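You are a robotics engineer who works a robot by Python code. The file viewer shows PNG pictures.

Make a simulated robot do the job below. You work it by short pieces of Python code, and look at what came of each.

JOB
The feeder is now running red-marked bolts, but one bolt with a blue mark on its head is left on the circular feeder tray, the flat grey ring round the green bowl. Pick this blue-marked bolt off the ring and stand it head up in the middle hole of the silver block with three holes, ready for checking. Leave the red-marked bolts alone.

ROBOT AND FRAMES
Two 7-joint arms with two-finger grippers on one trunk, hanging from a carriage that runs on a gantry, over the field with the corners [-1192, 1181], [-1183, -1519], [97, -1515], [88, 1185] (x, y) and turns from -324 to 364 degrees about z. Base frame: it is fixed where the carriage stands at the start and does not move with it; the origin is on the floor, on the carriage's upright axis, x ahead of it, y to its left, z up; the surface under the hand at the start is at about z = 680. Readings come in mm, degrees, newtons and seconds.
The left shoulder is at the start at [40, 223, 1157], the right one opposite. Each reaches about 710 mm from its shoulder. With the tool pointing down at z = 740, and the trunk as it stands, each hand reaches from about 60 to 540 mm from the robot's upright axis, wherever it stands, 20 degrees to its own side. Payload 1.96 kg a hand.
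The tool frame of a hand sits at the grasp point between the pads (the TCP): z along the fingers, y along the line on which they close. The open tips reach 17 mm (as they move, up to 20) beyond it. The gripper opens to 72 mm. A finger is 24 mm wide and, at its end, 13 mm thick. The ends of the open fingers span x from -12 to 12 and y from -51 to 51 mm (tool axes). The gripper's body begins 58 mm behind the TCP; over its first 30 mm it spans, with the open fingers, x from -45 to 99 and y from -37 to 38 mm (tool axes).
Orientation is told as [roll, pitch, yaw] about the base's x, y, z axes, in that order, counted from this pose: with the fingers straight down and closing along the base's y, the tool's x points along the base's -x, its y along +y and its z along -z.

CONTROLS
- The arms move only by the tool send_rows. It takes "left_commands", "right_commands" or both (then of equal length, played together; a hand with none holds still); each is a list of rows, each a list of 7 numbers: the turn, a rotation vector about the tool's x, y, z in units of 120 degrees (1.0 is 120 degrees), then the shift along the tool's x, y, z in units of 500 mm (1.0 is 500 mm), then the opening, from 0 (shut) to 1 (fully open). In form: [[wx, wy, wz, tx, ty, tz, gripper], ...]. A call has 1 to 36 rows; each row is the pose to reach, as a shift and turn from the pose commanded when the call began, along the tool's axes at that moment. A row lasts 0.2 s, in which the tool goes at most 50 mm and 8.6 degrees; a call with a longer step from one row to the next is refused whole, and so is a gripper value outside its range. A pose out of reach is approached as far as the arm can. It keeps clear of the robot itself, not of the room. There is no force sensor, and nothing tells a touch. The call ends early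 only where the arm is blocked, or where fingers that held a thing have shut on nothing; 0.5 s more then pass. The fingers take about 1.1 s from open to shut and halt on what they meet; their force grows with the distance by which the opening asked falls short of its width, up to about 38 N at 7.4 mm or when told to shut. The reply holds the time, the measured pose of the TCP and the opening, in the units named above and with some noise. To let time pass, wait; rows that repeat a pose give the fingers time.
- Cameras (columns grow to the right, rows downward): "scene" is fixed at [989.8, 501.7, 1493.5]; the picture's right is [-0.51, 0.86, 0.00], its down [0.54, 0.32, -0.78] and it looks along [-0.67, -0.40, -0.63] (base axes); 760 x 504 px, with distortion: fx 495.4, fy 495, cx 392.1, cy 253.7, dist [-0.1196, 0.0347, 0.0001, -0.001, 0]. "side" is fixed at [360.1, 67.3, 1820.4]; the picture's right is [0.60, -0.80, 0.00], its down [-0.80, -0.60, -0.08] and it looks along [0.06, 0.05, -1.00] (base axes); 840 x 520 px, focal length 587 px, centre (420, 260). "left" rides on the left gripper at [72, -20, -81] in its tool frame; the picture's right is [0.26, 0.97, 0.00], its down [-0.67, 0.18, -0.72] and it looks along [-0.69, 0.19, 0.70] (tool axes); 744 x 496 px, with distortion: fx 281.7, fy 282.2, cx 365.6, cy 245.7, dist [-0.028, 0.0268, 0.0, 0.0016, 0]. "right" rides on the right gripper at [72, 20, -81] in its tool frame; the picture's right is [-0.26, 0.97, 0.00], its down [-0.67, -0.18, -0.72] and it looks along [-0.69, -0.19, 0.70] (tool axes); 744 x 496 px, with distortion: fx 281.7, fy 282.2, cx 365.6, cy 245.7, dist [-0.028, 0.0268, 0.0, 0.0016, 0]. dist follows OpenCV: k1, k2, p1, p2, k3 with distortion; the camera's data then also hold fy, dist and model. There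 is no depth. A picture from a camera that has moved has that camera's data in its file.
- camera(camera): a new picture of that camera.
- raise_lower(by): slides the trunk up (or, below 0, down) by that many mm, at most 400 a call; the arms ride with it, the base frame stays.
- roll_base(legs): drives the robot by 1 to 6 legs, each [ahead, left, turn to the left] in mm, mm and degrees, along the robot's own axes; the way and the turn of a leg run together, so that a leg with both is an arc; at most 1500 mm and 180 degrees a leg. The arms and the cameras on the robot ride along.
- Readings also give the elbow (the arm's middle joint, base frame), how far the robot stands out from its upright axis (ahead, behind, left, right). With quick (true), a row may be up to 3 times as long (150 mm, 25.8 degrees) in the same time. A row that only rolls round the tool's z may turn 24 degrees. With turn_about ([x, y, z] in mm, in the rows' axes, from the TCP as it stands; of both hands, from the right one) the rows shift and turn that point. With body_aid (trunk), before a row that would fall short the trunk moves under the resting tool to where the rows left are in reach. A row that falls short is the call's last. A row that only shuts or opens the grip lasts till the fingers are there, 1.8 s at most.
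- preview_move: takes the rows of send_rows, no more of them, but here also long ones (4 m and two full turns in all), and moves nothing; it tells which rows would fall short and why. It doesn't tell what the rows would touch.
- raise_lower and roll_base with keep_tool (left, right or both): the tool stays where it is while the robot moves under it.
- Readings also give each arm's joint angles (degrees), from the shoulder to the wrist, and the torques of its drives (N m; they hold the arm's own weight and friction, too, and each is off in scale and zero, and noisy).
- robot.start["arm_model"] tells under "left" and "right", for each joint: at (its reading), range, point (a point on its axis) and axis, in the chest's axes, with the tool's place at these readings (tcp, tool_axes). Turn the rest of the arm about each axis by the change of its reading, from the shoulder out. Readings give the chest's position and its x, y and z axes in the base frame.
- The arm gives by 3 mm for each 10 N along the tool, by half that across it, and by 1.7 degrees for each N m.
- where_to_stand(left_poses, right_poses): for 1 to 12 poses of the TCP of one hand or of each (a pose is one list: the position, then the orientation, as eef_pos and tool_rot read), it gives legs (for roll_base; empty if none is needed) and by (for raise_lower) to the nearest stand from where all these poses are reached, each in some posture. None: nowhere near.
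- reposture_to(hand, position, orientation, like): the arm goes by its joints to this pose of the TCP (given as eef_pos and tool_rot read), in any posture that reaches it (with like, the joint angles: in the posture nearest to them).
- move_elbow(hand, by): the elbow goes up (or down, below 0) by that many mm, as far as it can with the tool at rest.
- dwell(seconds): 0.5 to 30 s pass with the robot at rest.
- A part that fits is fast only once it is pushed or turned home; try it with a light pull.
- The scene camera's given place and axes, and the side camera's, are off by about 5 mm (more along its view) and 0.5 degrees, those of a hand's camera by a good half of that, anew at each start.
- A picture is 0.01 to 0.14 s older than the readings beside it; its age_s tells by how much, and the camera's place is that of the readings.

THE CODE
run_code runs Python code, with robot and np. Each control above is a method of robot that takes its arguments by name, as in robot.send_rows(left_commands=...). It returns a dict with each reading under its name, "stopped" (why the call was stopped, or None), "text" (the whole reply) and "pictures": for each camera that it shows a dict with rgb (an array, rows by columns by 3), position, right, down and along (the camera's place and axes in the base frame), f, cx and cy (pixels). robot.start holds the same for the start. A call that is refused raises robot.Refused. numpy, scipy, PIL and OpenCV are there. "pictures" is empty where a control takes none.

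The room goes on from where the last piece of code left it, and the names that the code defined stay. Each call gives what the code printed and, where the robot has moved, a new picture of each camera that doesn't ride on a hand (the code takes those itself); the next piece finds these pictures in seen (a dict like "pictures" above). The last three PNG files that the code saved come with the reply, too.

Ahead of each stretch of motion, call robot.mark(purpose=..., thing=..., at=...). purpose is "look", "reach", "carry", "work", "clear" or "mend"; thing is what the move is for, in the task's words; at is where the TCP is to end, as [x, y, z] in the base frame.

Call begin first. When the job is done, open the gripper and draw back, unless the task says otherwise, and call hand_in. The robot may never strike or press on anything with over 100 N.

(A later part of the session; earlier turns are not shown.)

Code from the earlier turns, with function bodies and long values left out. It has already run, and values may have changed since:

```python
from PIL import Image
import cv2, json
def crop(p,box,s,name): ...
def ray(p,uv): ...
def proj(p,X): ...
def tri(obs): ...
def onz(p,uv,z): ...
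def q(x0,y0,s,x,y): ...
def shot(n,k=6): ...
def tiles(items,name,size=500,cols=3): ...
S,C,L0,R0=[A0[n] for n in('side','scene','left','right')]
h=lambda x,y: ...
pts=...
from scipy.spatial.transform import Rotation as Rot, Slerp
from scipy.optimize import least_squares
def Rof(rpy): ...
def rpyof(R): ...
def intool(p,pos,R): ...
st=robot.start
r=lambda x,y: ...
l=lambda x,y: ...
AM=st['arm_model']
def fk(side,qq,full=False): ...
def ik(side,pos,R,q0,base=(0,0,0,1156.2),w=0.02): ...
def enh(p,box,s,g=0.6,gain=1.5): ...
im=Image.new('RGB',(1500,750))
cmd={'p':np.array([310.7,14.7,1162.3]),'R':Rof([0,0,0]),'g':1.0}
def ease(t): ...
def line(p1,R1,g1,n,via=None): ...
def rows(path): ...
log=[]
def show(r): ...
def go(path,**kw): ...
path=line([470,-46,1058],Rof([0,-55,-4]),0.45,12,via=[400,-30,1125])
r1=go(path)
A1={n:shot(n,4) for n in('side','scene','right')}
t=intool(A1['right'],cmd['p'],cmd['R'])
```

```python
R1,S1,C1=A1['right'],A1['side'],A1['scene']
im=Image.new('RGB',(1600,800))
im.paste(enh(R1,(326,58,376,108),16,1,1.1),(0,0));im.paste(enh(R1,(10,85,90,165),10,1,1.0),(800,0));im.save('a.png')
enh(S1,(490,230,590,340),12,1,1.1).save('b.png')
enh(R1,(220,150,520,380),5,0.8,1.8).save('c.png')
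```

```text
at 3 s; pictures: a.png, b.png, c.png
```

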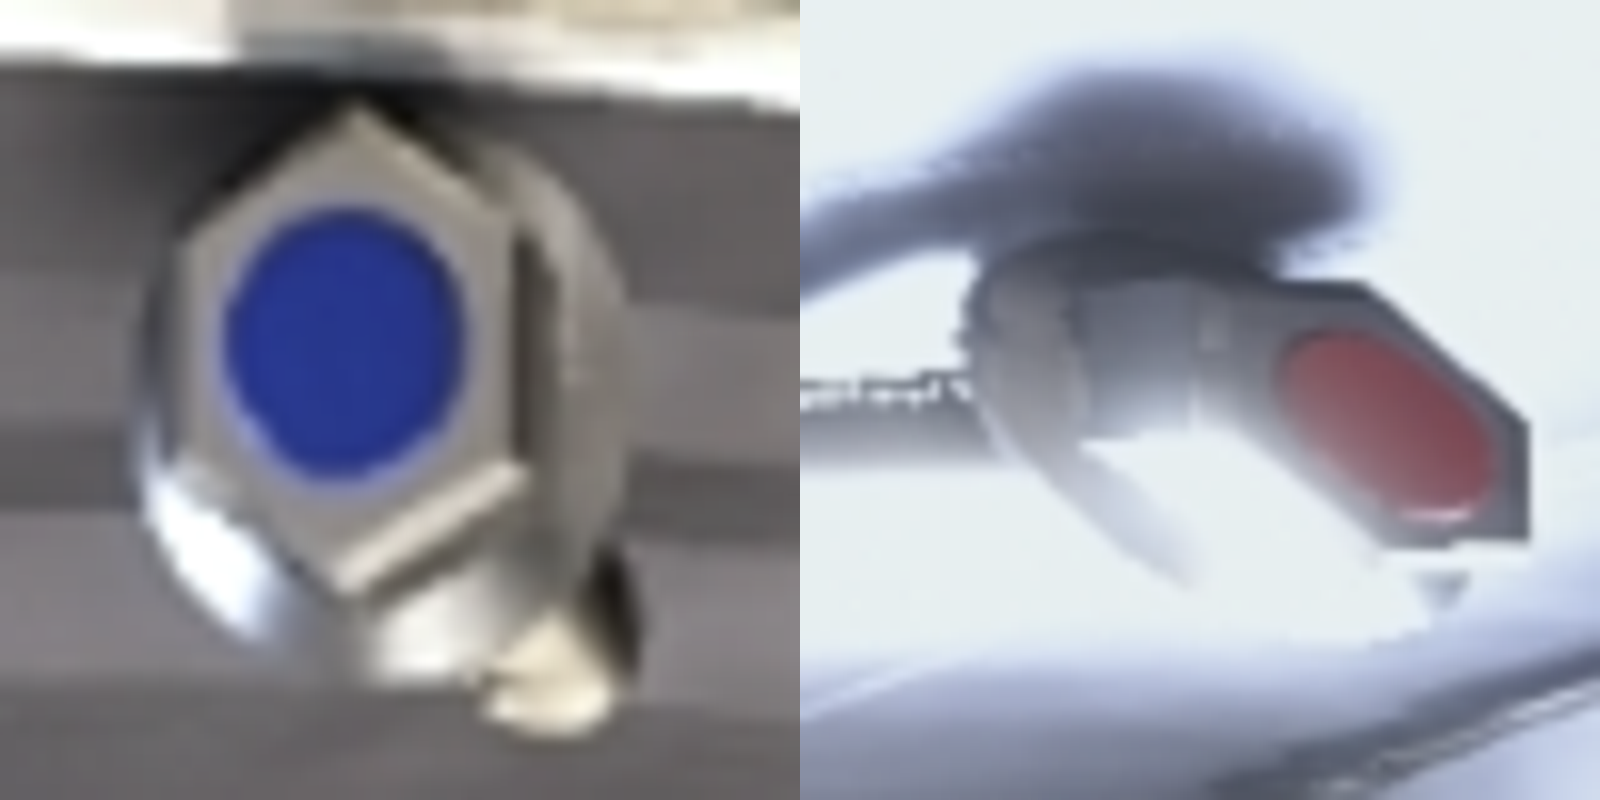

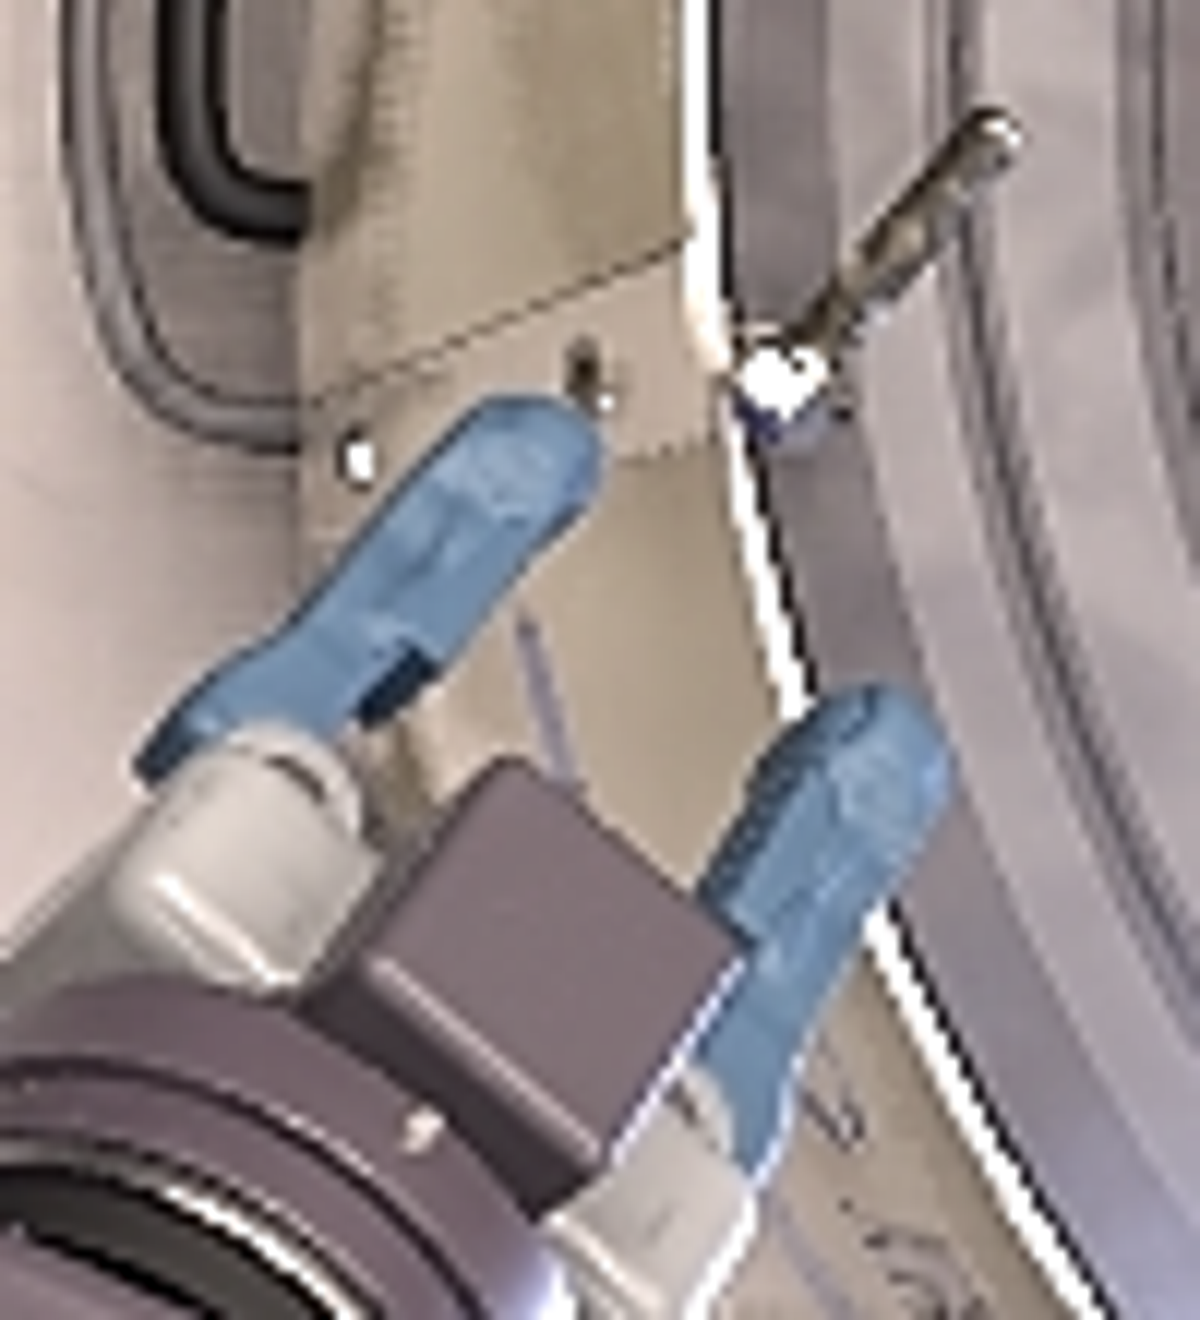

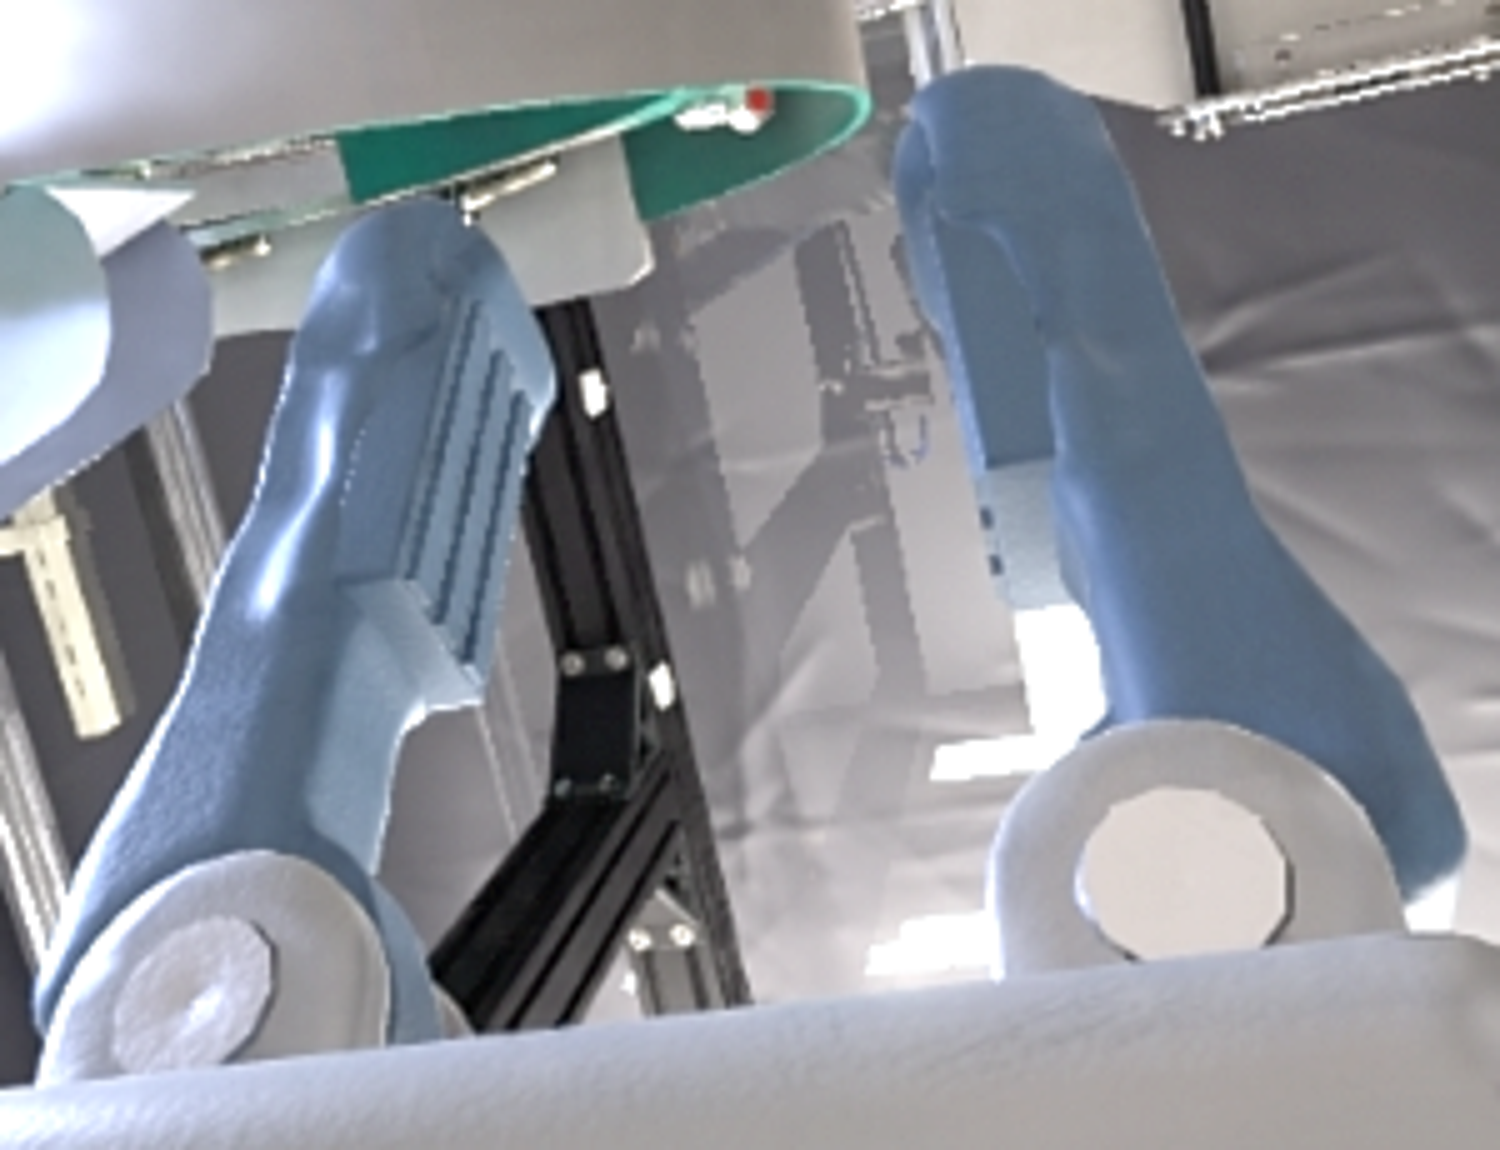

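```python
def Rcam(p):
    M=np.stack([p['right'],p['down'],p['along']],1);u,_,vt=np.linalg.svd(M);return u@vt
Rm=Rot.from_matrix([Rof(st['right_tool_rot']).T@Rcam(R0),Rof(r1['right_tool_rot']).T@Rcam(R1),np.array(AM['right']['tool_axes'])@Rcam(R0)]).mean().as_matrix()
print(Rm.round(4).tolist())
tm=np.array([72,20,-81.])
def mk(p,pos,R):
    t={k:v for k,v in p.items()};t['position']=np.array(pos);t['right'],t['down'],t['along']=R.T;return t
f1=lambda x,y:q(220,150,5,x,y)
FO=[('cap',-1,1,f1(194,993)),('cap',1,1,f1(1185,878)),('n',-1,1,f1(412,580)),('f',-1,1,f1(480,703)),('n',1,1,f1(987,468)),('f',1,1,f1(1008,608)),
('n',-1,0,q(230,195,12,512,872)),('f',-1,0,q(230,195,12,752,1195)),('n',1,0,q(440,145,10,92,925)),('f',1,0,q(440,145,10,105,1220))]
def fpt(kind,sg,ang,g):
    capx,py,pz,w,u,v=g
    if kind=='cap': return np.array([capx,sg*py,pz])
    a=np.radians(ang);return np.array([w if kind=='n' else -w,sg*(py+u*np.cos(a)+v*np.sin(a)),pz-u*np.sin(a)+v*np.cos(a)])
def res(x):
    cam=mk(R1,tm+x[:3],Rot.from_rotvec(x[3:6],degrees=True).as_matrix()@Rm)
    o=[(proj(cam,fpt(k,s,[x[12],0][i],x[6:12]))[0]-uv)/0.5 for k,s,i,uv in FO]
    return np.r_[np.ravel(o),x[:3]/2.5,x[3:6]/0.25]
s=least_squares(res,np.r_[np.zeros(6),12,24,-52,7,-4,28,18]);print(s.x,s.fun,np.sqrt(np.diag(np.linalg.inv(s.jac.T@s.jac))))
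print(tri([(R1,q(326,58,16,345,343)),(R0,q(335,241,10,232,170))]))
print(tri([(R1,q(326,58,16,345,343)),(S,q(538,227,10,150,385))]))
print(tri([(R1,h(739,226)),(S,h(1193,425)),(C,h(427,533)),(R0,h(742,589))]))
print(tri([(R1,h(821,287)),(S,q(640,77,10,636,336))]))
tiles([(S1,(545,298),35),(C1,(276,182),35),(C1,(220,200),20),(R0,(400,345),20),(R1,(408,143),20),(R0,(368,290),20)],'a.png',560)
```

```text
[[-0.2607, -0.6741, -0.6911], [0.9654, -0.1816, -0.187], [0.0005, -0.716, 0.6981]]
[ -0.11   0.38   0.    -0.09   0.07  -0.28   9.39  25.57 -48.64   7.38
  -5.9   29.76  19.16] [ 0.21  1.59 -0.09 -1.41 -3.93 -2.11  1.64 -1.7  -1.91  0.62  0.85  2.28
  2.43  3.1  -0.47 -2.92 -0.1  -0.3   1.74  0.69 -0.04  0.15  0.   -0.38
  0.28 -1.1 ] [2.41 0.78 2.5  0.15 0.24 0.18 0.54 0.88 2.76 0.26 0.28 1.04 0.28]
(array([513.43, -49.49, 987.71]), [0.5, 0.5])
(array([519.  , -49.85, 985.41]), [0.3, 0.3])
(array([618.22, -56.89, 977.82]), [0.5, 2.6, 1.5, 1.6])
(array([831.69, -62.87, 984.68]), [27.9, 27.9])
at 3 s; pictures: a.png
```

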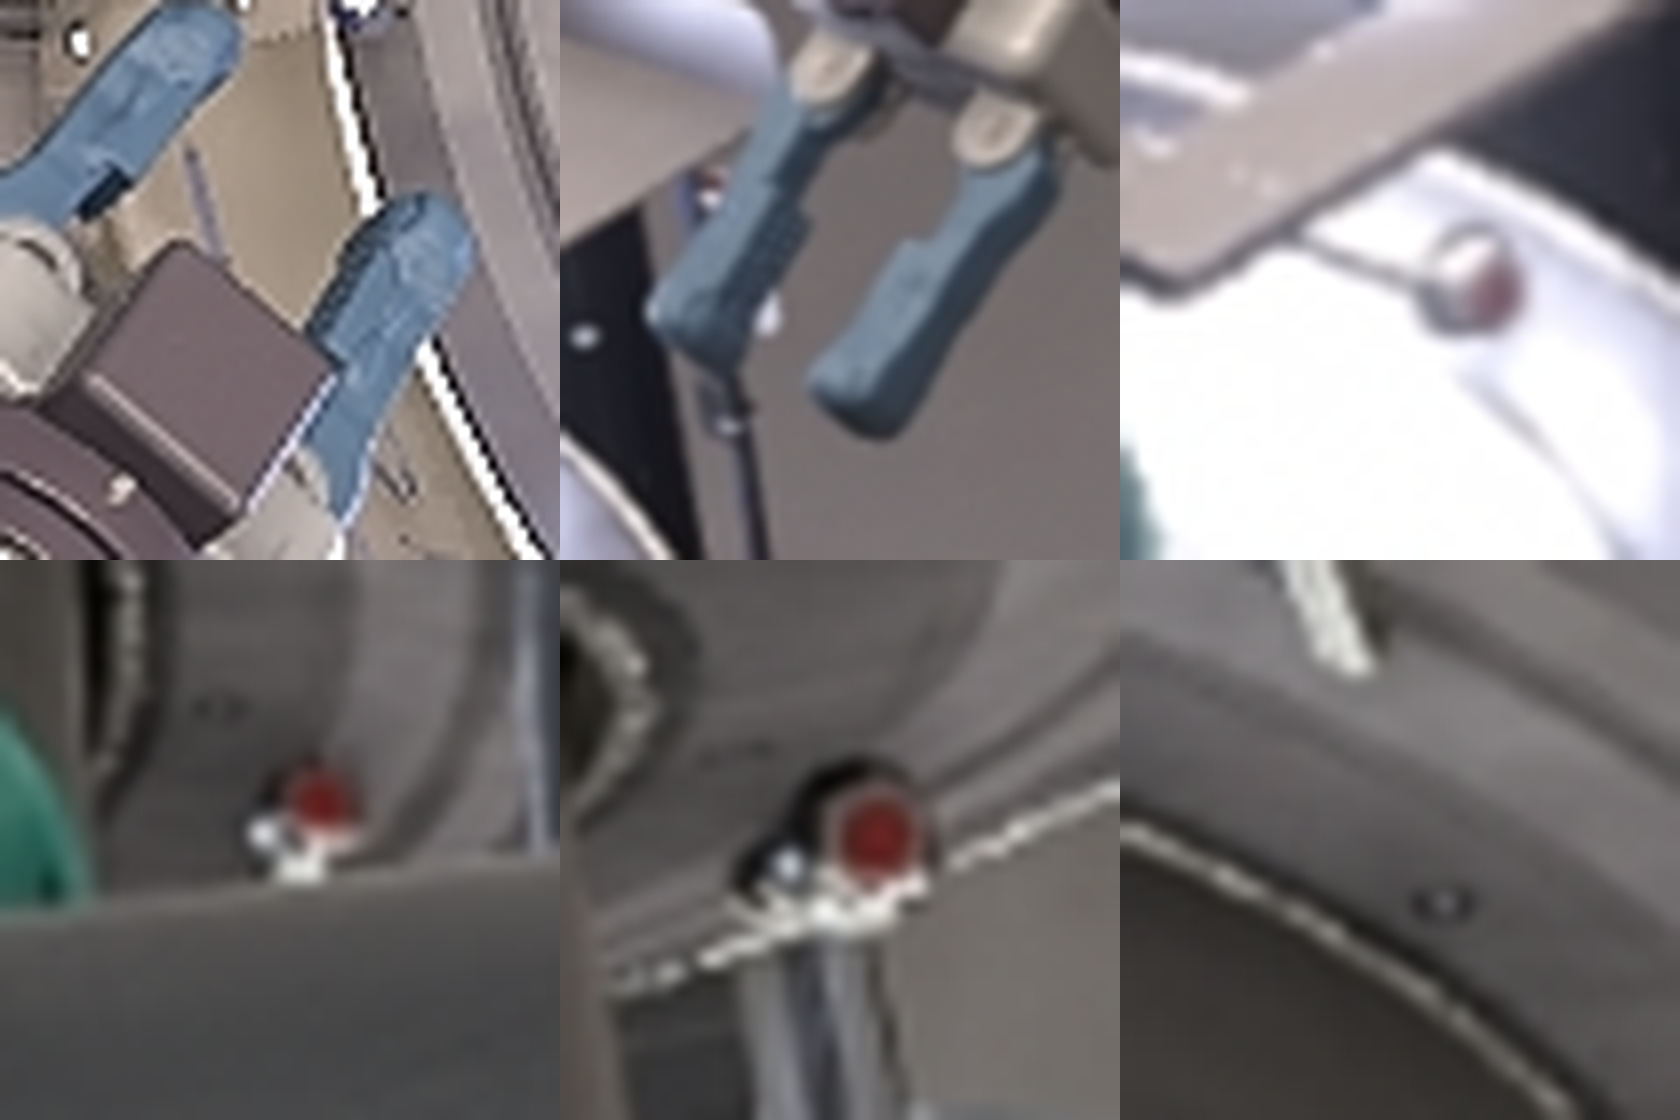

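```python
V={'S':S,'C':C,'L':L0,'R0':R0,'R1':R1}
def toolest(p,r):
    Ra=Rcam(p)@Rm.T;pa=p['position']-Ra@tm
    Rb=Rof(r['right_tool_rot']);pb=np.array(r['right_eef_pos'])
    print('cam-based',pa,rpyof(Ra),'reading',pb,r['right_tool_rot'],'fk',fk('right',r['right_joint angles'])[0]@np.array(r['chest axes'])+r['chest position'])
    return (pa+pb)/2,Rot.from_matrix([Ra,Rb]).mean().as_matrix()
TP={'R0':toolest(R0,st),'R1':toolest(R1,r1)}
nm={id(S):'S',id(C):'C',id(L0):'L',id(R0):'R0'}
W={k:[(nm[id(p)],uv,0.5) for p,uv in pts[k]] for k in('hole_mid','hole_l','hole_r','ped_h1','ped_h2','bowl_c','tablehole')}
for k in('ctrl_fr','ctrl_fl'): W[k]=[(nm[id(p)],uv,1.0) for p,uv in pts[k]]
W['ringscrew']=[('S',q(520,40,4,307,691),.4),('C',q(0,160,4,854,426),.5),('R0',q(348,270,14,323,343),.4),('R1',h(739,226),1)]
W['blue']=[('S',q(538,227,10,150,385),.8),('R0',q(335,241,10,232,170),.3),('R1',q(326,58,16,345,343),.3)]
W['red']=[('S',q(640,77,10,136,336),.5),('R0',q(380,325,14,322,243),.3),('R1',q(388,123,14,318,277),.3),('L',h(153,579),.6),('C',q(95,317,10,410,160),1)]
W['red2']=[('C',q(200,180,14,375,290),.8),('R1',q(10,85,10,585,422),.7)]
W['screw_hi']=[('S',q(490,230,12,590,380),.8),('R0',q(200,130,4,665,378),.6),('L',h(22,240),.8),('C',q(0,160,4,1070,427),.8)]
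W['screw_lo']=[('S',q(490,230,12,355,458),.8),('R0',q(200,130,4,664,143),.6),('L',h(213,164),.8),('C',q(0,160,4,1122,688),.8)]
c1=lambda x,y:q(241,147,8,x,y)
# finger observations: (camera, tool pose, kind, sign, uv, sigma)
FO2=[(['R0','R1'][i],['R0','R1'][i],k,s_,uv,0.8) for k,s_,i,uv in FO]+[('C','R1','capb',-1,c1(268,72),.6),('C','R1','capb',1,c1(437,128),.6),('C','R1','f',1,c1(345,243),.8),('C','R1','f',-1,c1(223,185),.8),('C','R1','n',-1,c1(252,215),.8),('S','R1','f',1,q(490,230,12,440,660),.8),('S','R1','f',-1,q(490,230,12,712,900),1.2)]
def fpt2(k,s_,a,g):
    return np.array([-g[0],s_*g[1],g[2]]) if k=='capb' else fpt(k,s_,a,g)
def BA(verbose=True):
    names=list(W);hv=list(TP)
    par={'S':np.zeros(6),'C':np.zeros(6),'L':np.zeros(6),'M':np.zeros(6),'g':np.array([10,25,-50,7,-5,29.])}
    for k in hv: par[k]=np.zeros(6);par['a'+k]=np.array([19.,19]) if k=='R0' else np.zeros(2)
    for k in names: par['w'+k]=tri([(V[c],uv) for c,uv,_ in W[k]])[0]
    idx={};n=0
    for k,v in par.items(): idx[k]=slice(n,n+len(v));n+=len(v)
    dR=lambda v:Rot.from_rotvec(v,degrees=True).as_matrix()
    def build(x):
        g=lambda k:x[idx[k]];cams={};tools={}
        for k in'SCL': cams[k]=mk(V[k],V[k]['position']+g(k)[:3],dR(g(k)[3:])@Rcam(V[k]))
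        for k in hv:
            p=TP[k][0]+g(k)[:3];R=dR(g(k)[3:])@TP[k][1];tools[k]=(p,R)
            cams[k]=mk(V[k],p+R@(tm+g('M')[:3]),R@dR(g('M')[3:])@Rm)
        cams['T']=mk(R1,tm+g('M')[:3],dR(g('M')[3:])@Rm)
        return cams,tools,g
    lab=[]
    def res(x):
        cams,tools,g=build(x);o=[];lab.clear()
        for k in names:
            for c,uv,sg in W[k]: o.append((proj(cams[c],g('w'+k))[0]-uv)/sg);lab.append((k,c))
        for c,t,k,s_,uv,sg in FO2:
            o.append((proj(cams[c],tools[t][0]+tools[t][1]@fpt2(k,s_,g('a'+t)[int(s_>0)],g('g')))[0]-uv)/sg);lab.append((c,t,k,s_))
        for k in'SC': o+=[g(k)[:3]/4,g(k)[3:]/.35]
        for k in'LM': o+=[g(k)[:3]/1.8,g(k)[3:]/.2]
        for k in hv: o+=[g(k)[:3]/.45,g(k)[3:]/.1,[(g('a'+k)[0]-g('a'+k)[1])/.5]]
        o.append([g('aR1').sum()*10])
        return np.concatenate(o)
    s=least_squares(res,np.concatenate(list(par.values())),loss='soft_l1',f_scale=1.5)
    sd=np.sqrt(np.diag(np.linalg.pinv(s.jac.T@s.jac)))
    if verbose:
        for k in par: print(k,s.x[idx[k]],sd[idx[k]])
        for i,l_ in enumerate(lab):
            if np.abs(s.fun[2*i:2*i+2]).max()>1.6: print(l_,s.fun[2*i:2*i+2])
    return build(s.x)
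cams,tools,G=BA()
```

```text
cam-based [ 311.33   15.08 1163.8 ] [ 0.05 -0.02  0.01] reading [ 310.7   14.3 1162.4] [0.1, 0.0, 0.0] fk [ 310.46   14.87 1162.13]
cam-based [ 470.34  -45.86 1059.29] [ -0.31 -54.9   -3.5 ] reading [ 469.8  -45.2 1058.4] [-0.3, -54.9, -3.5] fk [ 469.78  -45.09 1058.53]
S [-1.15 -0.54  2.72  0.04  0.15 -0.05] [2.4  2.2  2.3  0.14 0.17 0.13]
C [ 2.05 -0.37  1.44  0.26  0.4   0.25] [2.68 2.39 2.45 0.13 0.19 0.15]
L [ 1.61 -1.18 -2.35 -0.05  0.15  0.29] [1.51 1.52 1.4  0.13 0.16 0.13]
M [-1.49  0.36 -0.45  0.02 -0.27 -0.11] [0.82 0.34 1.1  0.11 0.18 0.12]
g [  8.65  25.26 -49.9    7.23  -5.94  28.65] [0.6  0.37 1.06 0.19 0.31 0.47]
R0 [-0.11  0.2   0.02  0.04  0.02  0.01] [0.44 0.43 0.43 0.09 0.09 0.09]
aR0 [19.38 19.28] [0.58 0.58]
R1 [ 0.01 -0.12  0.05 -0.02 -0.08 -0.03] [0.44 0.42 0.43 0.1  0.11 0.09]
aR1 [-0.18  0.18] [0.26 0.26]
whole_mid [461.19 466.53 709.17] [1.75 1.81 2.58]
whole_l [461.16 511.72 709.77] [1.79 1.95 2.63]
whole_r [460.86 421.24 708.87] [1.71 1.68 2.53]
wped_h1 [686.34 228.01 987.89] [1.51 1.17 1.42]
wped_h2 [685.89 347.83 988.02] [1.58 1.41 1.48]
wbowl_c [ 708.3  -234.17  969.82] [1.68 1.33 1.77]
wtablehole [240.88 621.25 680.64] [2.02 2.49 3.59]
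wctrl_fr [388.41 111.41 860.29] [1.35 1.11 2.2 ]
wctrl_fl [388.27 177.98 860.85] [1.38 1.14 2.26]
wringscrew [617.28 -56.48 979.94] [1.33 0.79 1.26]
wblue [515.42 -48.82 988.99] [1.38 0.57 1.17]
wred [785.61 -33.03 988.85] [1.79 0.96 1.38]
wred2 [ 471.77 -173.32  988.57] [1.39 1.67 1.3 ]
wscrew_hi [520.36 -38.89 917.32] [1.32 0.99 1.71]
wscrew_lo [520.39 -38.55 743.55] [1.63 1.3  2.52]
('ctrl_fr', 'S') [-0.37 -3.46]
('red', 'L') [ 0.24 -1.88]
('R1', 'R1', 'n', -1) [-2.96 -1.01]
('R0', 'R0', 'n', -1) [0.93 2.04]
('R0', 'R0', 'f', -1) [-0.62 -1.95]
at 3 s; pictures: none, as the robot has not moved
```

```python
def frame(d):
    d=d/np.linalg.norm(d);y=np.array([0,1.,0]);y=y-d*(d@y);y/=np.linalg.norm(y);return d,y,np.cross(d,y)
def circ(c,d,r,n=72,ph=0):
    d,u,v=frame(d);a=np.radians(ph)+np.arange(n)*2*np.pi/n
    return c+r*(np.outer(np.cos(a),u)+np.outer(np.sin(a),v))
def raddist(cam,uv,c,d):
    o,v=ray(cam,uv);X=o+v*((c-o)@d)/(v@d);return np.linalg.norm(X-c)
b1=lambda x,y:q(326,58,16,x,y);s1=lambda x,y:q(490,230,12,x,y)
B=G('wblue').copy()
hexv=[(527,475),(345,595),(178,470),(183,240),(355,100),(520,222)]
def dirof(yaw,pit): return np.array([np.cos(np.radians(yaw))*np.cos(np.radians(pit)),np.sin(np.radians(yaw))*np.cos(np.radians(pit)),-np.sin(np.radians(pit))])
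def res(x):
    yaw,pit,ph,rh,rf,hf,Lb,rs=x;d=dirof(yaw,pit);o=[]
    o+=list((proj(cams['R1'],circ(B+d*1.0,d,rh,6,ph))-[b1(*v) for v in hexv]).ravel()/.5)
    o+=[(raddist(cams['R1'],b1(*v),B+d*hf,d)-rf)/.2 for v in[(130,400),(632,380),(380,685),(540,175),(200,600)]]
    o+=[(raddist(cams['R1'],b1(*v),B+d*(Lb-.7),d)-rs)/.25 for v in[(565,740),(642,620)]]
    o+=list((proj(cams['S'],B+d*Lb)[0]-s1(1005,125))/.7)
    o+=list((proj(cams['S'],B+d*hf)[0]-s1(803,370))/.7)
    o+=list((proj(cams['R0'],B+d*Lb)[0]-q(335,241,10,300,352))/.7)
    o+=list((proj(cams['C'],B+d*Lb)[0]-q(222,212,15,248,535))/.7)
    o+=[(rs-3.1)/.3]
    return o
s=least_squares(res,[-4,6,30,6,7,8,44,3]);print(s.x,s.fun);bolt=s.x
print('mark r',[round(raddist(cams['R1'],b1(*v),B,dirof(*bolt[:2])),2) for v in[(220,345),(468,340),(345,203),(340,485)]])
# finger bulb: silhouettes projected on the finger's side plane
def over(p,box,s,polys,g=1,gain=1.1):
    im=np.array(enh(p,box,s,g,gain))
    for pl,col in polys:
        uv=((np.array(pl)-box[:2]+.5)*s-.5)
        cv2.polylines(im,[np.round(uv*16).astype(np.int32)],True,col,1,cv2.LINE_AA,4)
    return Image.fromarray(im)
def boltpolys(cam,B,d,ph=30):
    return [(proj(cam,circ(B+d,d,bolt[3],6,ph)),(0,255,0)),(proj(cam,circ(B+d*bolt[5],d,bolt[4])),(255,255,0)),(proj(cam,circ(B+d*bolt[6],d,bolt[7])),(255,0,0))]
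d0=dirof(*bolt[:2])
im=Image.new('RGB',(1400,1400))
for i,(k,bx) in enumerate([('R1',(326,58,376,108)),('S',(538,227,588,277)),('R0',(335,241,385,291)),('C',(222,212,272,262))]):
    im.paste(over(V[k],bx,14,boltpolys(cams[k],B,d0,bolt[2])),(700*(i%2),700*(i//2)))
im.save('a.png')
St=intool(cams['S'],*tools['R1']);Tc=cams['T']
def onx(p,uv,x): o,v=ray(p,uv);return o+v*(x-o[0])/v[0]
def ony(p,uv,y): o,v=ray(p,uv);return o+v*(y-o[1])/v[1]
for v in[(440,660),(520,550),(585,490),(603,450),(585,410),(540,395),(490,398),(440,435)]: print('side+',v,onx(St,s1(*v),-7))
for v in[(987,468),(940,250),(935,215),(935,150),(915,100),(985,65),(1090,95)]: print('near',v,onx(Tc,f1(*v),7.2),onx(Tc,f1(*v),11))
```

```text
[-3.89  5.43 44.6   6.7   8.46  7.36 48.22  3.42] [ 0.16 -0.83  0.43 -1.14 -0.8   0.14 -1.57 -0.64 -0.5   1.38  1.51  0.98
  1.05 -1.06  0.08 -0.82  0.76  0.1   0.79 -0.39 -0.3  -1.48  0.72  0.3
  0.64  0.11 -0.01  1.07]
mark r [np.float64(3.99), np.float64(3.98), np.float64(3.9), np.float64(4.0)]
side+ (440, 660) [ -7.    19.56 -20.42]
side+ (520, 550) [-7.   19.41 -0.49]
side+ (585, 490) [-7.   17.43 12.77]
side+ (603, 450) [-7.   18.35 19.23]
side+ (585, 410) [-7.   22.49 22.14]
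side+ (540, 395) [-7.   27.44 19.4 ]
side+ (490, 398) [-7.   31.65 14.07]
side+ (440, 435) [-7.   33.64  4.86]
near (987, 468) [  7.2   19.66 -21.14] [ 11.    19.7  -24.76]
near (940, 250) [ 7.2  19.09  1.03] [11.   19.17 -3.92]
near (935, 215) [ 7.2  19.17  5.29] [11.   19.24  0.08]
near (935, 150) [ 7.2  20.02 13.63] [11.   20.04  7.92]
near (915, 100) [ 7.2  19.16 21.38] [11.   19.23 15.2 ]
near (985, 65) [ 7.2  25.28 24.2 ] [11.   24.99 17.86]
near (1090, 95) [ 7.2  32.5  16.37] [11.   31.77 10.5 ]
at 3 s; pictures: a.png
```

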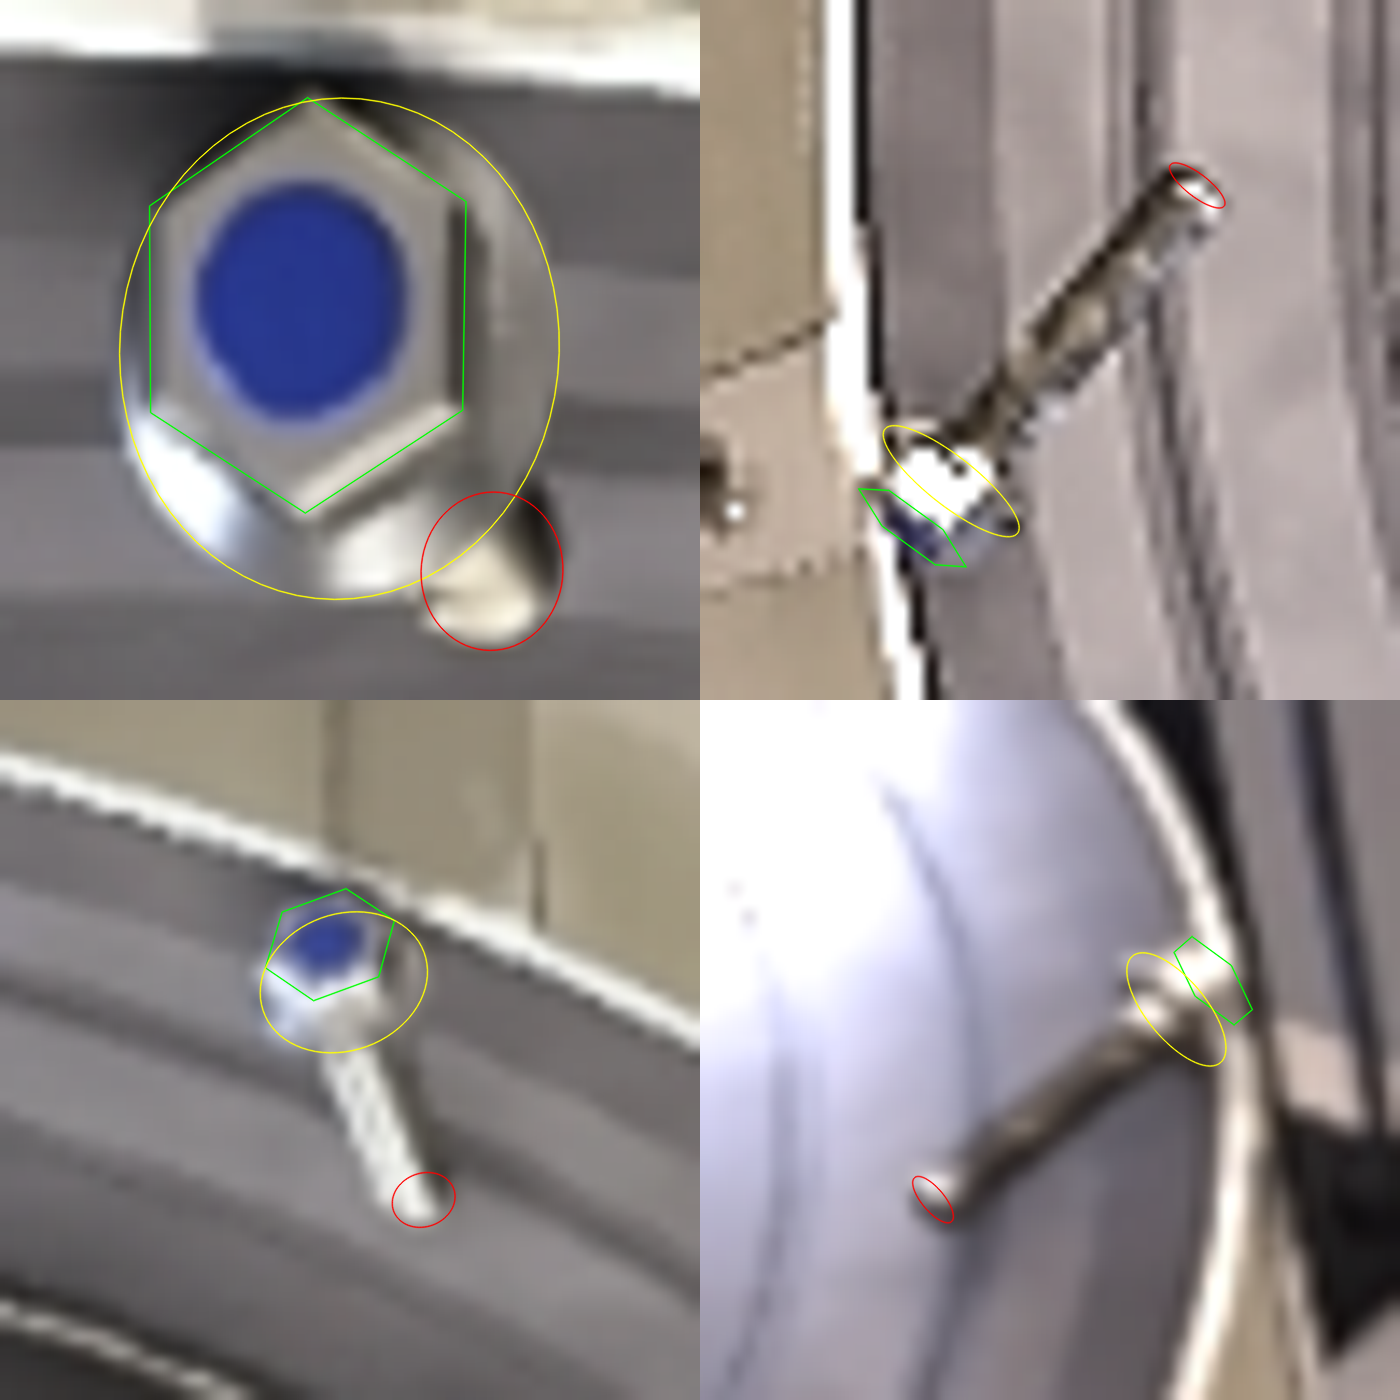

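```python
Rg=Rof([0,-68,-4.1])
Pg=B+2*d0-Rg@np.array([4,0,9.5]);print(Pg)
P2=Pg+np.array([-12,0.6,28])
path=line(P2,Rg,0.45,6)
print(robot.preview_move(right_commands=rows(path+[(Pg,Rg,.45)]))['text'])
robot.mark(purpose="reach",thing="blue-marked bolt",at=Pg.round(1).tolist())
r2=go(path)
A2={n:shot(n,4) for n in('side','scene','right')};R2,S2,C2=A2['right'],A2['side'],A2['scene']
V['R2']=R2;TP['R2']=toolest(R2,r2)
def handcam(p,pos,R): return mk(p,pos+R@Tc['position'],R@Rcam(Tc))
c2=handcam(R2,*TP['R2'])
crop(R2,(0,0,744,496),2,'a.png')
u,v=proj(c2,B)[0].round().astype(int);print(u,v)
over(R2,(u-50,v-40,u+50,v+40),14,boltpolys(c2,B,d0,bolt[2])).save('b.png')
im=Image.new('RGB',(1600,800));im.paste(enh(S2,(510,230,590,310),10,1,1.1),(0,0));im.paste(enh(C2,(225,170,305,250),10,1,1.1),(800,0));im.save('c.png')
```

```text
[510.12 -48.44 996.07]
every row is in reach
stopped None
clock 4.5
right_eef_pos [498.4, -47.3, 1025.6]
right_tool_rot [-0.1, -67.8, -4.1]
right_finger_gap 32.2
right_joint angles [128.6, -14.3, 42.2, 103.3, 60.9, 34.1, 32.9]
right_joint torques [7.62, 3.8, 1.49, -4.33, 0.87, 0.89, -0.01]
right_elbow [247.7, -141.6, 1295.5]
robot x, y, heading [-1.0, -1.3, 0.4]
chest position [0.9, 0.6, 1155.3]
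cmd [ 498.12  -47.84 1024.07] [  0.  -68.   -4.1]
cam-based [ 498.88  -47.43 1025.96] [  0.24 -67.71  -4.5 ] reading [ 498.4  -47.3 1025.6] [-0.1, -67.8, -4.1] fk [ 499.35  -47.15 1024.48]
343 126
at 4 s; pictures: scene, side, a.png, b.png, c.png
```

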